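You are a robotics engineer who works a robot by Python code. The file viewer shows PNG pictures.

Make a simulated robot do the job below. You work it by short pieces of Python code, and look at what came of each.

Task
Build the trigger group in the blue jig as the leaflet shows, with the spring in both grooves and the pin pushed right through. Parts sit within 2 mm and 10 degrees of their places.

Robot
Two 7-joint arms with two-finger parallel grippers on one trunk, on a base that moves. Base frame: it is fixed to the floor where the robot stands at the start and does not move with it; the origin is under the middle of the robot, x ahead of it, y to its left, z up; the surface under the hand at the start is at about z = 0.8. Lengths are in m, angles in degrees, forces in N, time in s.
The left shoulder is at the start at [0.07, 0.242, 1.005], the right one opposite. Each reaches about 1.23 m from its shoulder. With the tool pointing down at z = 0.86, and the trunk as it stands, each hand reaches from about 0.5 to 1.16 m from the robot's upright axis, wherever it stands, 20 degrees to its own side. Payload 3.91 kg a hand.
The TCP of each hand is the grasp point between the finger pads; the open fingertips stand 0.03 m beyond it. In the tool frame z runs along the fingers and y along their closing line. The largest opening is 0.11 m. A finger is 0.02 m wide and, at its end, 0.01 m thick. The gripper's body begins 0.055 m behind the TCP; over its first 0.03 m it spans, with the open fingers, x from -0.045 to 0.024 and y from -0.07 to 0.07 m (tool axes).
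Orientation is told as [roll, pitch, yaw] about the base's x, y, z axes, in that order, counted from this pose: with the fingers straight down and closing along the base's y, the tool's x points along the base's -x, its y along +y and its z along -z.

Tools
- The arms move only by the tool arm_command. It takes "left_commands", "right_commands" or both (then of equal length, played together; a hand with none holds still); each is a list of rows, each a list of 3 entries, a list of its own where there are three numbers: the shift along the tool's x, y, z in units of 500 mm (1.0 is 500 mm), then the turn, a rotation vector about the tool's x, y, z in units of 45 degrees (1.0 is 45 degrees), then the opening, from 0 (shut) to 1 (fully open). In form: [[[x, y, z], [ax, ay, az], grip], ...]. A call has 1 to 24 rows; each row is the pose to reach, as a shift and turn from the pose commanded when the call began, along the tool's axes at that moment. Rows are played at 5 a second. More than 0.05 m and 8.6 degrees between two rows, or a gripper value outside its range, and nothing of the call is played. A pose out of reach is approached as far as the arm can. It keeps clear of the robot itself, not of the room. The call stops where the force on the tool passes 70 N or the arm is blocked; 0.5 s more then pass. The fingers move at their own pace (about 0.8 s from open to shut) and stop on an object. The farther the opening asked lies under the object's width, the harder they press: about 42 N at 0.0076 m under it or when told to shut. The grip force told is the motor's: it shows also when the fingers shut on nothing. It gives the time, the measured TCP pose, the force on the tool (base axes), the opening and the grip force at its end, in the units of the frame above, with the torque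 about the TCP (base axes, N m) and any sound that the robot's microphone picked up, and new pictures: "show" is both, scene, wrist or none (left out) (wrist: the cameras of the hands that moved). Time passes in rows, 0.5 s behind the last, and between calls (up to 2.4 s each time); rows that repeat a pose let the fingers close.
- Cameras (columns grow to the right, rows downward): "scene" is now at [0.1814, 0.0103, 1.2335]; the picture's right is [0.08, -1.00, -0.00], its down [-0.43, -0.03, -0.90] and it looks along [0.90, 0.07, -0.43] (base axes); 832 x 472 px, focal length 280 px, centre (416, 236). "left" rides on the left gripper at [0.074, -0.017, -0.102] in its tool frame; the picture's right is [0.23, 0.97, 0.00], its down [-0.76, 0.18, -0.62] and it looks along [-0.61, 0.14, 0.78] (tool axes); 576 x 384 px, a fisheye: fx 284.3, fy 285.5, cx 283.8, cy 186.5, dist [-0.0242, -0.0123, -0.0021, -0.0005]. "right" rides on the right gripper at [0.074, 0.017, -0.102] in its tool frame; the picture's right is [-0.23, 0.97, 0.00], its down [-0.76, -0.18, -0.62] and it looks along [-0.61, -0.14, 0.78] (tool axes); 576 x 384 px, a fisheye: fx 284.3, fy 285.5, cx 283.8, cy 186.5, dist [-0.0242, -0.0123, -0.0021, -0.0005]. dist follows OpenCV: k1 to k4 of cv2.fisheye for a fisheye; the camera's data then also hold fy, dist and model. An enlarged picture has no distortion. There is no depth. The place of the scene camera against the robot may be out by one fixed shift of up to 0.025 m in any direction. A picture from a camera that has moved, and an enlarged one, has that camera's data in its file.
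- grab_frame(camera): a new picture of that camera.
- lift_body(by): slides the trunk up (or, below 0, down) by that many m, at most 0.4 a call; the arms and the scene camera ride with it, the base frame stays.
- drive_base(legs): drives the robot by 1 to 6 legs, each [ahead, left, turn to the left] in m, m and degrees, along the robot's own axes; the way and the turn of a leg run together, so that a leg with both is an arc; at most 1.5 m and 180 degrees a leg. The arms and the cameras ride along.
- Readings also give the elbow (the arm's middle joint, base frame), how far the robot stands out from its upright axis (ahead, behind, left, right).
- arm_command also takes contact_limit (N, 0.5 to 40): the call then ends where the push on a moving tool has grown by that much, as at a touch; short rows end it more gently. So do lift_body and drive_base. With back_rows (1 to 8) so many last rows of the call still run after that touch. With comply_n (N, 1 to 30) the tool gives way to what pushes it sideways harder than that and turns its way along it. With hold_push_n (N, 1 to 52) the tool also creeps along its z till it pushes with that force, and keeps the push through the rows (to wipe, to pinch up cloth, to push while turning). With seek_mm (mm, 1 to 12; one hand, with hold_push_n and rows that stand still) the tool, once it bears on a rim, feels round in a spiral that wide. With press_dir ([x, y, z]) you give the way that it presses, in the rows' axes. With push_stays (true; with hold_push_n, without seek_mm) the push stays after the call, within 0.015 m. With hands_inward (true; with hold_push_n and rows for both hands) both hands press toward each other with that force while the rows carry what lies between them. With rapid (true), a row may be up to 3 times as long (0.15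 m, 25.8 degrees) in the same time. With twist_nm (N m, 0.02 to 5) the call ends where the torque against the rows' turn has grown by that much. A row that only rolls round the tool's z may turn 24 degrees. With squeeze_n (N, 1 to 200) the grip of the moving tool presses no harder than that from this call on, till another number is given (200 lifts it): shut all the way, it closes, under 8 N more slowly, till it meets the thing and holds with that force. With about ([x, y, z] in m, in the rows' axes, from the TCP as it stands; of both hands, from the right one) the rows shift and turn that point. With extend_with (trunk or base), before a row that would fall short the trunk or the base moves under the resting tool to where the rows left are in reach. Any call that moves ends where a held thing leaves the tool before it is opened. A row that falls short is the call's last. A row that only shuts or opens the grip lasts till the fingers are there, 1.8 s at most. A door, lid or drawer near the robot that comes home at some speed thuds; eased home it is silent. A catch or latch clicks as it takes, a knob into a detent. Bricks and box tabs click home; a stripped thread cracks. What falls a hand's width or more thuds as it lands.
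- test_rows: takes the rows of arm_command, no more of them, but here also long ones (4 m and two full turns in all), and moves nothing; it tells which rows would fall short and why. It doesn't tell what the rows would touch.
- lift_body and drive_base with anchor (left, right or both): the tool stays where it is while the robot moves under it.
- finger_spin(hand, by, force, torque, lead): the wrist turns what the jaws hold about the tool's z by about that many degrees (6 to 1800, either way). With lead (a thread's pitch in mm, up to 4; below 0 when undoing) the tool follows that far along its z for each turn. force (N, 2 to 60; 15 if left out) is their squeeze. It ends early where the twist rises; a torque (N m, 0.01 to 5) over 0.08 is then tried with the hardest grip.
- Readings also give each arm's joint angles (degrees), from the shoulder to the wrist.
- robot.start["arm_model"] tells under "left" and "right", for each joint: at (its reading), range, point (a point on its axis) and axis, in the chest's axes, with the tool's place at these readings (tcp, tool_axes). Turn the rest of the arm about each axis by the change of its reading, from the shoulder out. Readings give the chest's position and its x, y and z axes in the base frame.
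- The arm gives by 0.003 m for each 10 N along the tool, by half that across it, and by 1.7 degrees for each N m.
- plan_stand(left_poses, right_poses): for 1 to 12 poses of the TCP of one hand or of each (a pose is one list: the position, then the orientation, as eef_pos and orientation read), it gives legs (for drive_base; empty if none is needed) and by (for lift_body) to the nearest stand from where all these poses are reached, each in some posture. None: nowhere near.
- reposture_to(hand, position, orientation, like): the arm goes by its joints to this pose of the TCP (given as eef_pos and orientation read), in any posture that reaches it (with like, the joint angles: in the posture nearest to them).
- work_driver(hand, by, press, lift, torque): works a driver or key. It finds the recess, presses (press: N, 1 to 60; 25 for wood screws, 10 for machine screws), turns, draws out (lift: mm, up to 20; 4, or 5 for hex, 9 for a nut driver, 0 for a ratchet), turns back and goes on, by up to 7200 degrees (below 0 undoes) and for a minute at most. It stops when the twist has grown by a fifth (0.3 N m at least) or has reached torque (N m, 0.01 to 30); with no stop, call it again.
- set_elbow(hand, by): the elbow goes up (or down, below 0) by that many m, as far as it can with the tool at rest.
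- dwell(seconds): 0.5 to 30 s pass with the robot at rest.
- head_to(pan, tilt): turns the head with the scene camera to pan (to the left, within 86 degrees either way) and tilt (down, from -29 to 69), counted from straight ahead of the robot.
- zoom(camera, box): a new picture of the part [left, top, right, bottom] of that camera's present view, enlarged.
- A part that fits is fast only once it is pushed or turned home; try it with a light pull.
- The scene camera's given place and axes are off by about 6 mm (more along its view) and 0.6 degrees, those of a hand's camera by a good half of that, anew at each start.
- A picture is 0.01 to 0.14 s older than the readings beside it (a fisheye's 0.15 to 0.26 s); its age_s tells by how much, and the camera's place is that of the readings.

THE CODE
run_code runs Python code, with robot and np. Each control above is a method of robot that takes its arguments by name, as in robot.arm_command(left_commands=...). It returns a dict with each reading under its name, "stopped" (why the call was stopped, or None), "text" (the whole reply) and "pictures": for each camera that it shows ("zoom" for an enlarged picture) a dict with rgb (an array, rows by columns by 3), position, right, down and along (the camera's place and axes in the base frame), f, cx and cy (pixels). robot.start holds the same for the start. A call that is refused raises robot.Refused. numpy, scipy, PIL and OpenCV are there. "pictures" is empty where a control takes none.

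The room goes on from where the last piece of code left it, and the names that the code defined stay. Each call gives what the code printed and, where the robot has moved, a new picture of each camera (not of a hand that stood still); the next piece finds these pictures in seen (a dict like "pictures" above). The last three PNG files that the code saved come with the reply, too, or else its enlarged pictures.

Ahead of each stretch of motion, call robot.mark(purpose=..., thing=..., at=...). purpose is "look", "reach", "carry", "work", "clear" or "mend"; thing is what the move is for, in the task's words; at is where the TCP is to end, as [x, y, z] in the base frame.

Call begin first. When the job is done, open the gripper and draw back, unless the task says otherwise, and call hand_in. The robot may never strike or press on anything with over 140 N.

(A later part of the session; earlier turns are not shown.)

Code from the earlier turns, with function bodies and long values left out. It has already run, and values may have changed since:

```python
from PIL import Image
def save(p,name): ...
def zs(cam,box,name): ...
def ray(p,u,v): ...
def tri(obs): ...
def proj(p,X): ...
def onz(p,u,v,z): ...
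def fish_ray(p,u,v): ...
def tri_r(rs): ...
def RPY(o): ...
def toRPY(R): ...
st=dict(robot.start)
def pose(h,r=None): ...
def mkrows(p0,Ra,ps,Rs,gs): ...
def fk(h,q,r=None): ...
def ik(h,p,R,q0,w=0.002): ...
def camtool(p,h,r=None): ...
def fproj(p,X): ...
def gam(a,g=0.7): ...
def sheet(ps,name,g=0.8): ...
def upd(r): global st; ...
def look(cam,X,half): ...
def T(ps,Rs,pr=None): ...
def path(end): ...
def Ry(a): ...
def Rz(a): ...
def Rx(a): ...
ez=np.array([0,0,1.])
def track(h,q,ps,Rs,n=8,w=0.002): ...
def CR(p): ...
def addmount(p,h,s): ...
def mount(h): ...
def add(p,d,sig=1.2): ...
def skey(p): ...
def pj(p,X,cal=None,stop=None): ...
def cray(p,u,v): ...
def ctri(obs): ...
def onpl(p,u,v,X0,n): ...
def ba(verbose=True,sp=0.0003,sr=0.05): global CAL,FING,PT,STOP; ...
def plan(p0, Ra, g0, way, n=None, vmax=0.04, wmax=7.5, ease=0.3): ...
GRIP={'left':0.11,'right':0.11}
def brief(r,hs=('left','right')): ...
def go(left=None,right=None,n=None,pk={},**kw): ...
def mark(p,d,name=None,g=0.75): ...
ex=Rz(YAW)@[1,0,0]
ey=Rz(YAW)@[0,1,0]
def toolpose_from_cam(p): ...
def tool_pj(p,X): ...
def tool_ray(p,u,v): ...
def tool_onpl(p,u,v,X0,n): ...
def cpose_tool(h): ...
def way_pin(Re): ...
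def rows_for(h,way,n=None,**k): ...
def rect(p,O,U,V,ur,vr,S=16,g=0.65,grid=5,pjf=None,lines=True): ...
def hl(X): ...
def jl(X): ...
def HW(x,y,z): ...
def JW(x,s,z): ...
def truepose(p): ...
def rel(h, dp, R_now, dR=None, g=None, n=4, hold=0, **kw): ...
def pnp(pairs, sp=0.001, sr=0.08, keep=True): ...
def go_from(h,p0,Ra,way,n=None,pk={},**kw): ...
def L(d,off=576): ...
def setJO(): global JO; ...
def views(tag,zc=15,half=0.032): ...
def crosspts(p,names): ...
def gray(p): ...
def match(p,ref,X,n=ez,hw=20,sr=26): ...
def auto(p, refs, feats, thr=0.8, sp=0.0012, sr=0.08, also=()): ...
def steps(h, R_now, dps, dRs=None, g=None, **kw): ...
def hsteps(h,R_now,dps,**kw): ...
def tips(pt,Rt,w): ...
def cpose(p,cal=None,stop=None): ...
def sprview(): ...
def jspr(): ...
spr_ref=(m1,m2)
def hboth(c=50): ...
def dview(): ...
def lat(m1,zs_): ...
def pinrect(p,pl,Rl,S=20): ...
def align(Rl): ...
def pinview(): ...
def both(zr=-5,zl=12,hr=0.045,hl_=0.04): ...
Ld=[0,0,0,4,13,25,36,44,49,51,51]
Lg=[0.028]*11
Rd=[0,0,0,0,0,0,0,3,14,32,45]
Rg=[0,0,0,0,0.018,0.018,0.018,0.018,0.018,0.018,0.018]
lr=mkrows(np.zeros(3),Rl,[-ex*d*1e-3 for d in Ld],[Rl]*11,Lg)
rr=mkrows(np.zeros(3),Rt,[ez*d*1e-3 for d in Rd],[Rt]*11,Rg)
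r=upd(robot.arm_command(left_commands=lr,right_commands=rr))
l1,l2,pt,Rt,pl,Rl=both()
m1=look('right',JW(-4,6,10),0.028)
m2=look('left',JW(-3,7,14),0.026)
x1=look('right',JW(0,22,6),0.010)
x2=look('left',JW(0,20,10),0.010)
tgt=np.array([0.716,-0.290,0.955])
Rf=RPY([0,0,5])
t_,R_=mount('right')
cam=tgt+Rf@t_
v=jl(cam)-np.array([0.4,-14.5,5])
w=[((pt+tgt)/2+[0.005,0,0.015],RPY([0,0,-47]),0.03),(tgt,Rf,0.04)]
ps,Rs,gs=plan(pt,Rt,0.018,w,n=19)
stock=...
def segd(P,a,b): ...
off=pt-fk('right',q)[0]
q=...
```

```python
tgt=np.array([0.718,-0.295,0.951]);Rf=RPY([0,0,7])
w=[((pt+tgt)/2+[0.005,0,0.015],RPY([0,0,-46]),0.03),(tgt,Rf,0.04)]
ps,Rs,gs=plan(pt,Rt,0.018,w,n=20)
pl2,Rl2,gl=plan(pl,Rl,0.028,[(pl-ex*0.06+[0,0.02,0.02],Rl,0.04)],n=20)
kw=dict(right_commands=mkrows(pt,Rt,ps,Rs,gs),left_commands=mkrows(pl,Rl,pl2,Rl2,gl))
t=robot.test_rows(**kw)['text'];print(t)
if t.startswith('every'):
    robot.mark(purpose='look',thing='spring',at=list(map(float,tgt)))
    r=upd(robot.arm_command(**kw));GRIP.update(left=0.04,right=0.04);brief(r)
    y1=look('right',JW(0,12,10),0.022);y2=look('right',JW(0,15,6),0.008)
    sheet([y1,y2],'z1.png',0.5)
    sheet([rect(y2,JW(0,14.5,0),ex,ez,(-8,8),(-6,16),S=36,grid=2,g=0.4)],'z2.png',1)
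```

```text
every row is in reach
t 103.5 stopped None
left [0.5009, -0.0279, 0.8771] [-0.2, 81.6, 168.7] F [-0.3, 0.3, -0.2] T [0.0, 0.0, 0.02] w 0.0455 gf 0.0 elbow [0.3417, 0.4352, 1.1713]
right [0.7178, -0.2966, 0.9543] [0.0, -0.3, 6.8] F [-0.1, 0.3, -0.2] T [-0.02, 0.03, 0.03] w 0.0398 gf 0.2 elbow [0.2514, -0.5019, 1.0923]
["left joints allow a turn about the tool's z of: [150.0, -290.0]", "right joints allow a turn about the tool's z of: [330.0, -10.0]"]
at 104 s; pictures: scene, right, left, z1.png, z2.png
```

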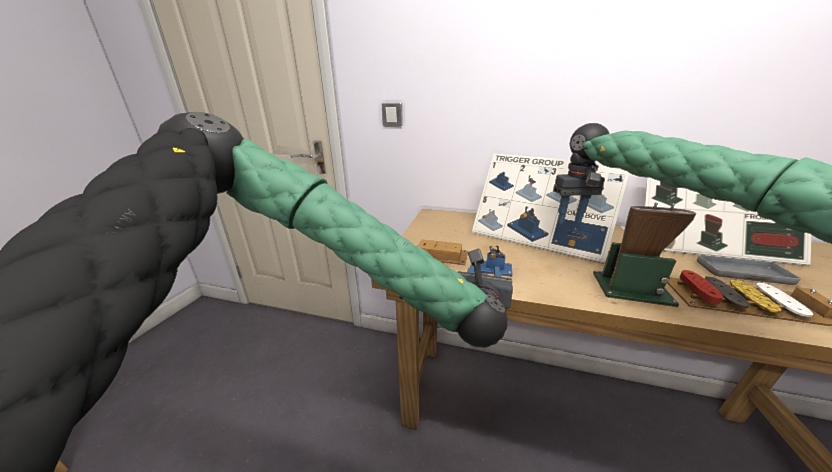

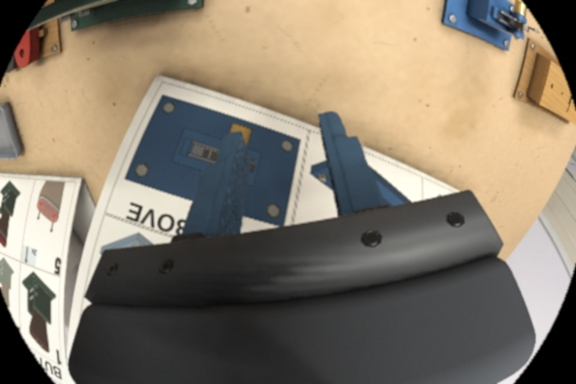

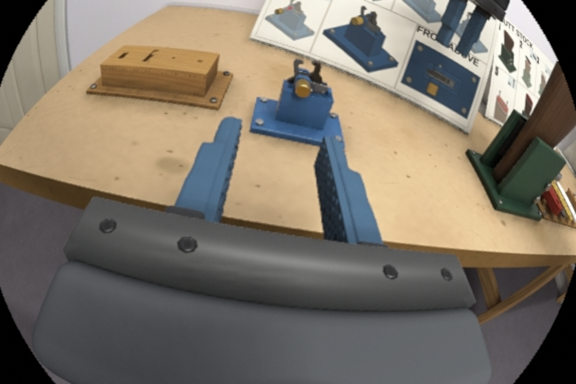

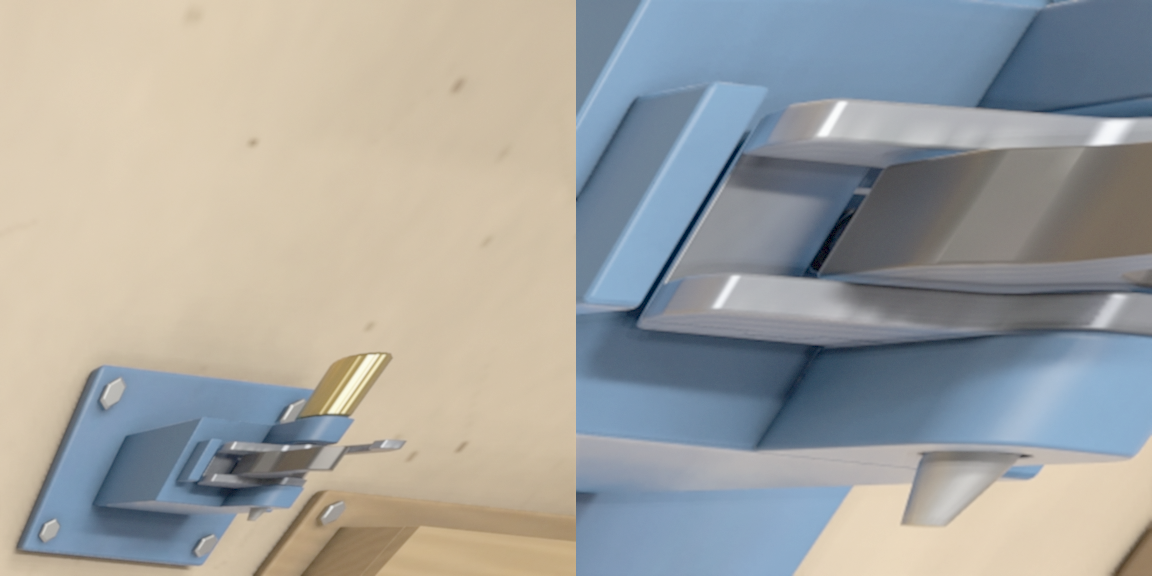

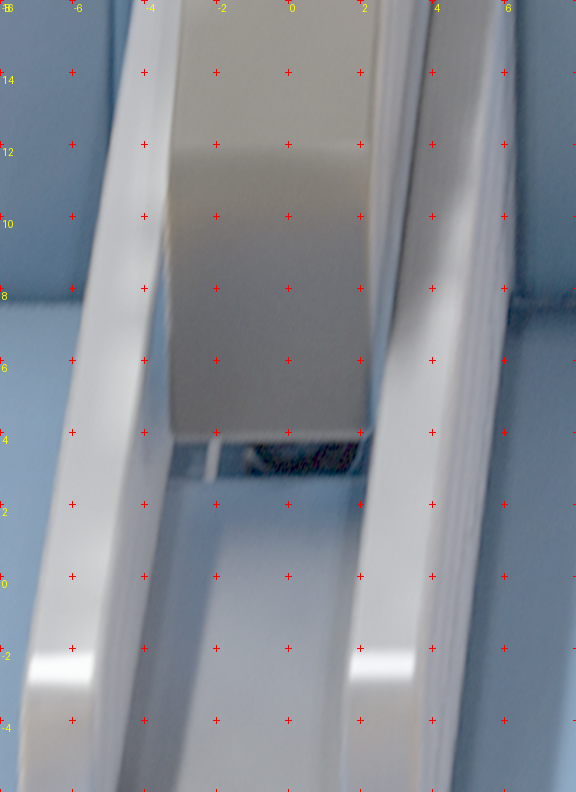

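```python
ims=[look('right',JW(0.4,14.5,3.6),0.004) for i in range(4)]
p=dict(ims[0]);p['rgb']=np.mean([i['rgb'] for i in ims],0)
sheet([rect(p,JW(0,14.5,0),ex,ez,(-4,4),(0,7),S=80,grid=1,g=0.35)],'z1.png',1)
f1=look('left',JW(0,7,5),0.04);f2=look('scene',[0.58,-0.40,0.92],0.16)
sheet([f1],'z2.png',0.7);sheet([f2],'z3.png')
```

```text
at 104 s; pictures: z1.png, z2.png, z3.png
```

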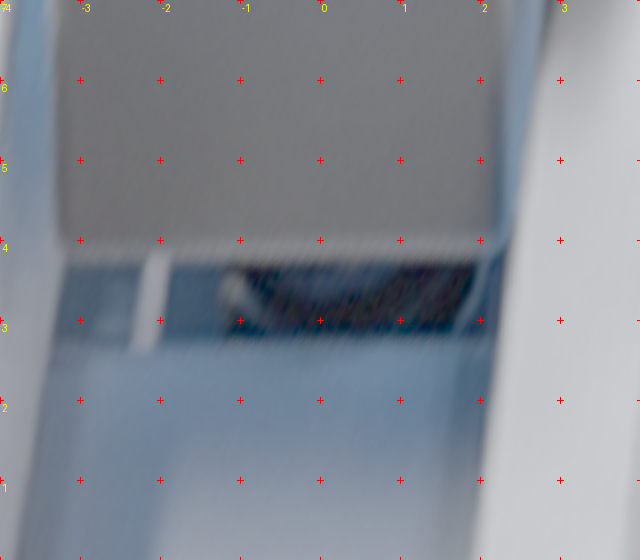

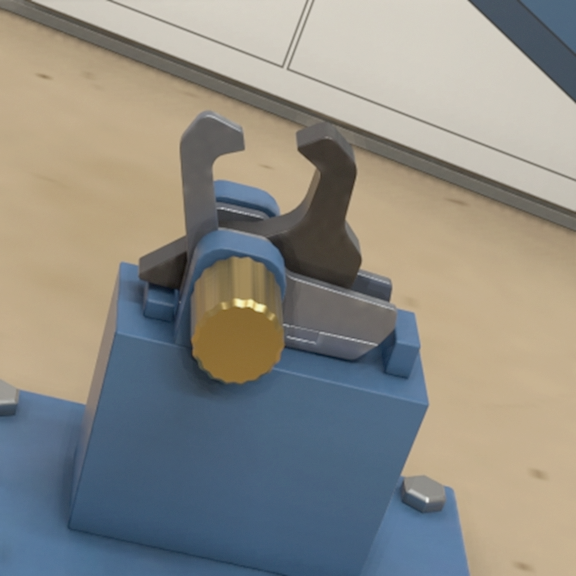

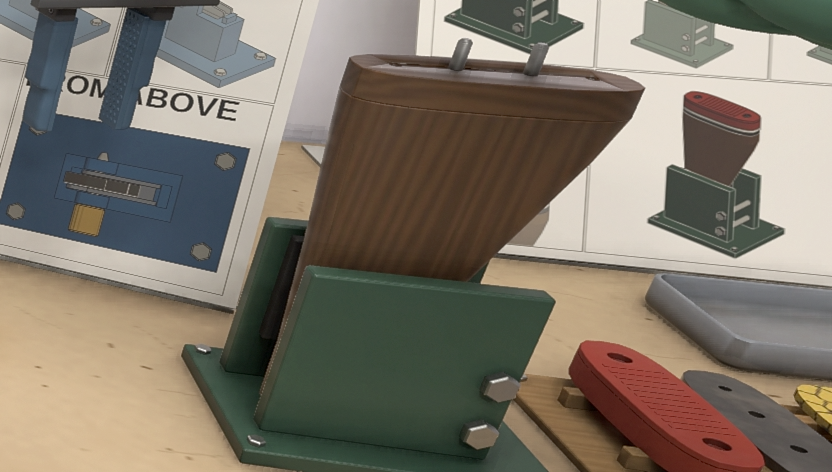

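Request:
hand_in()

```text
Handed in.
```

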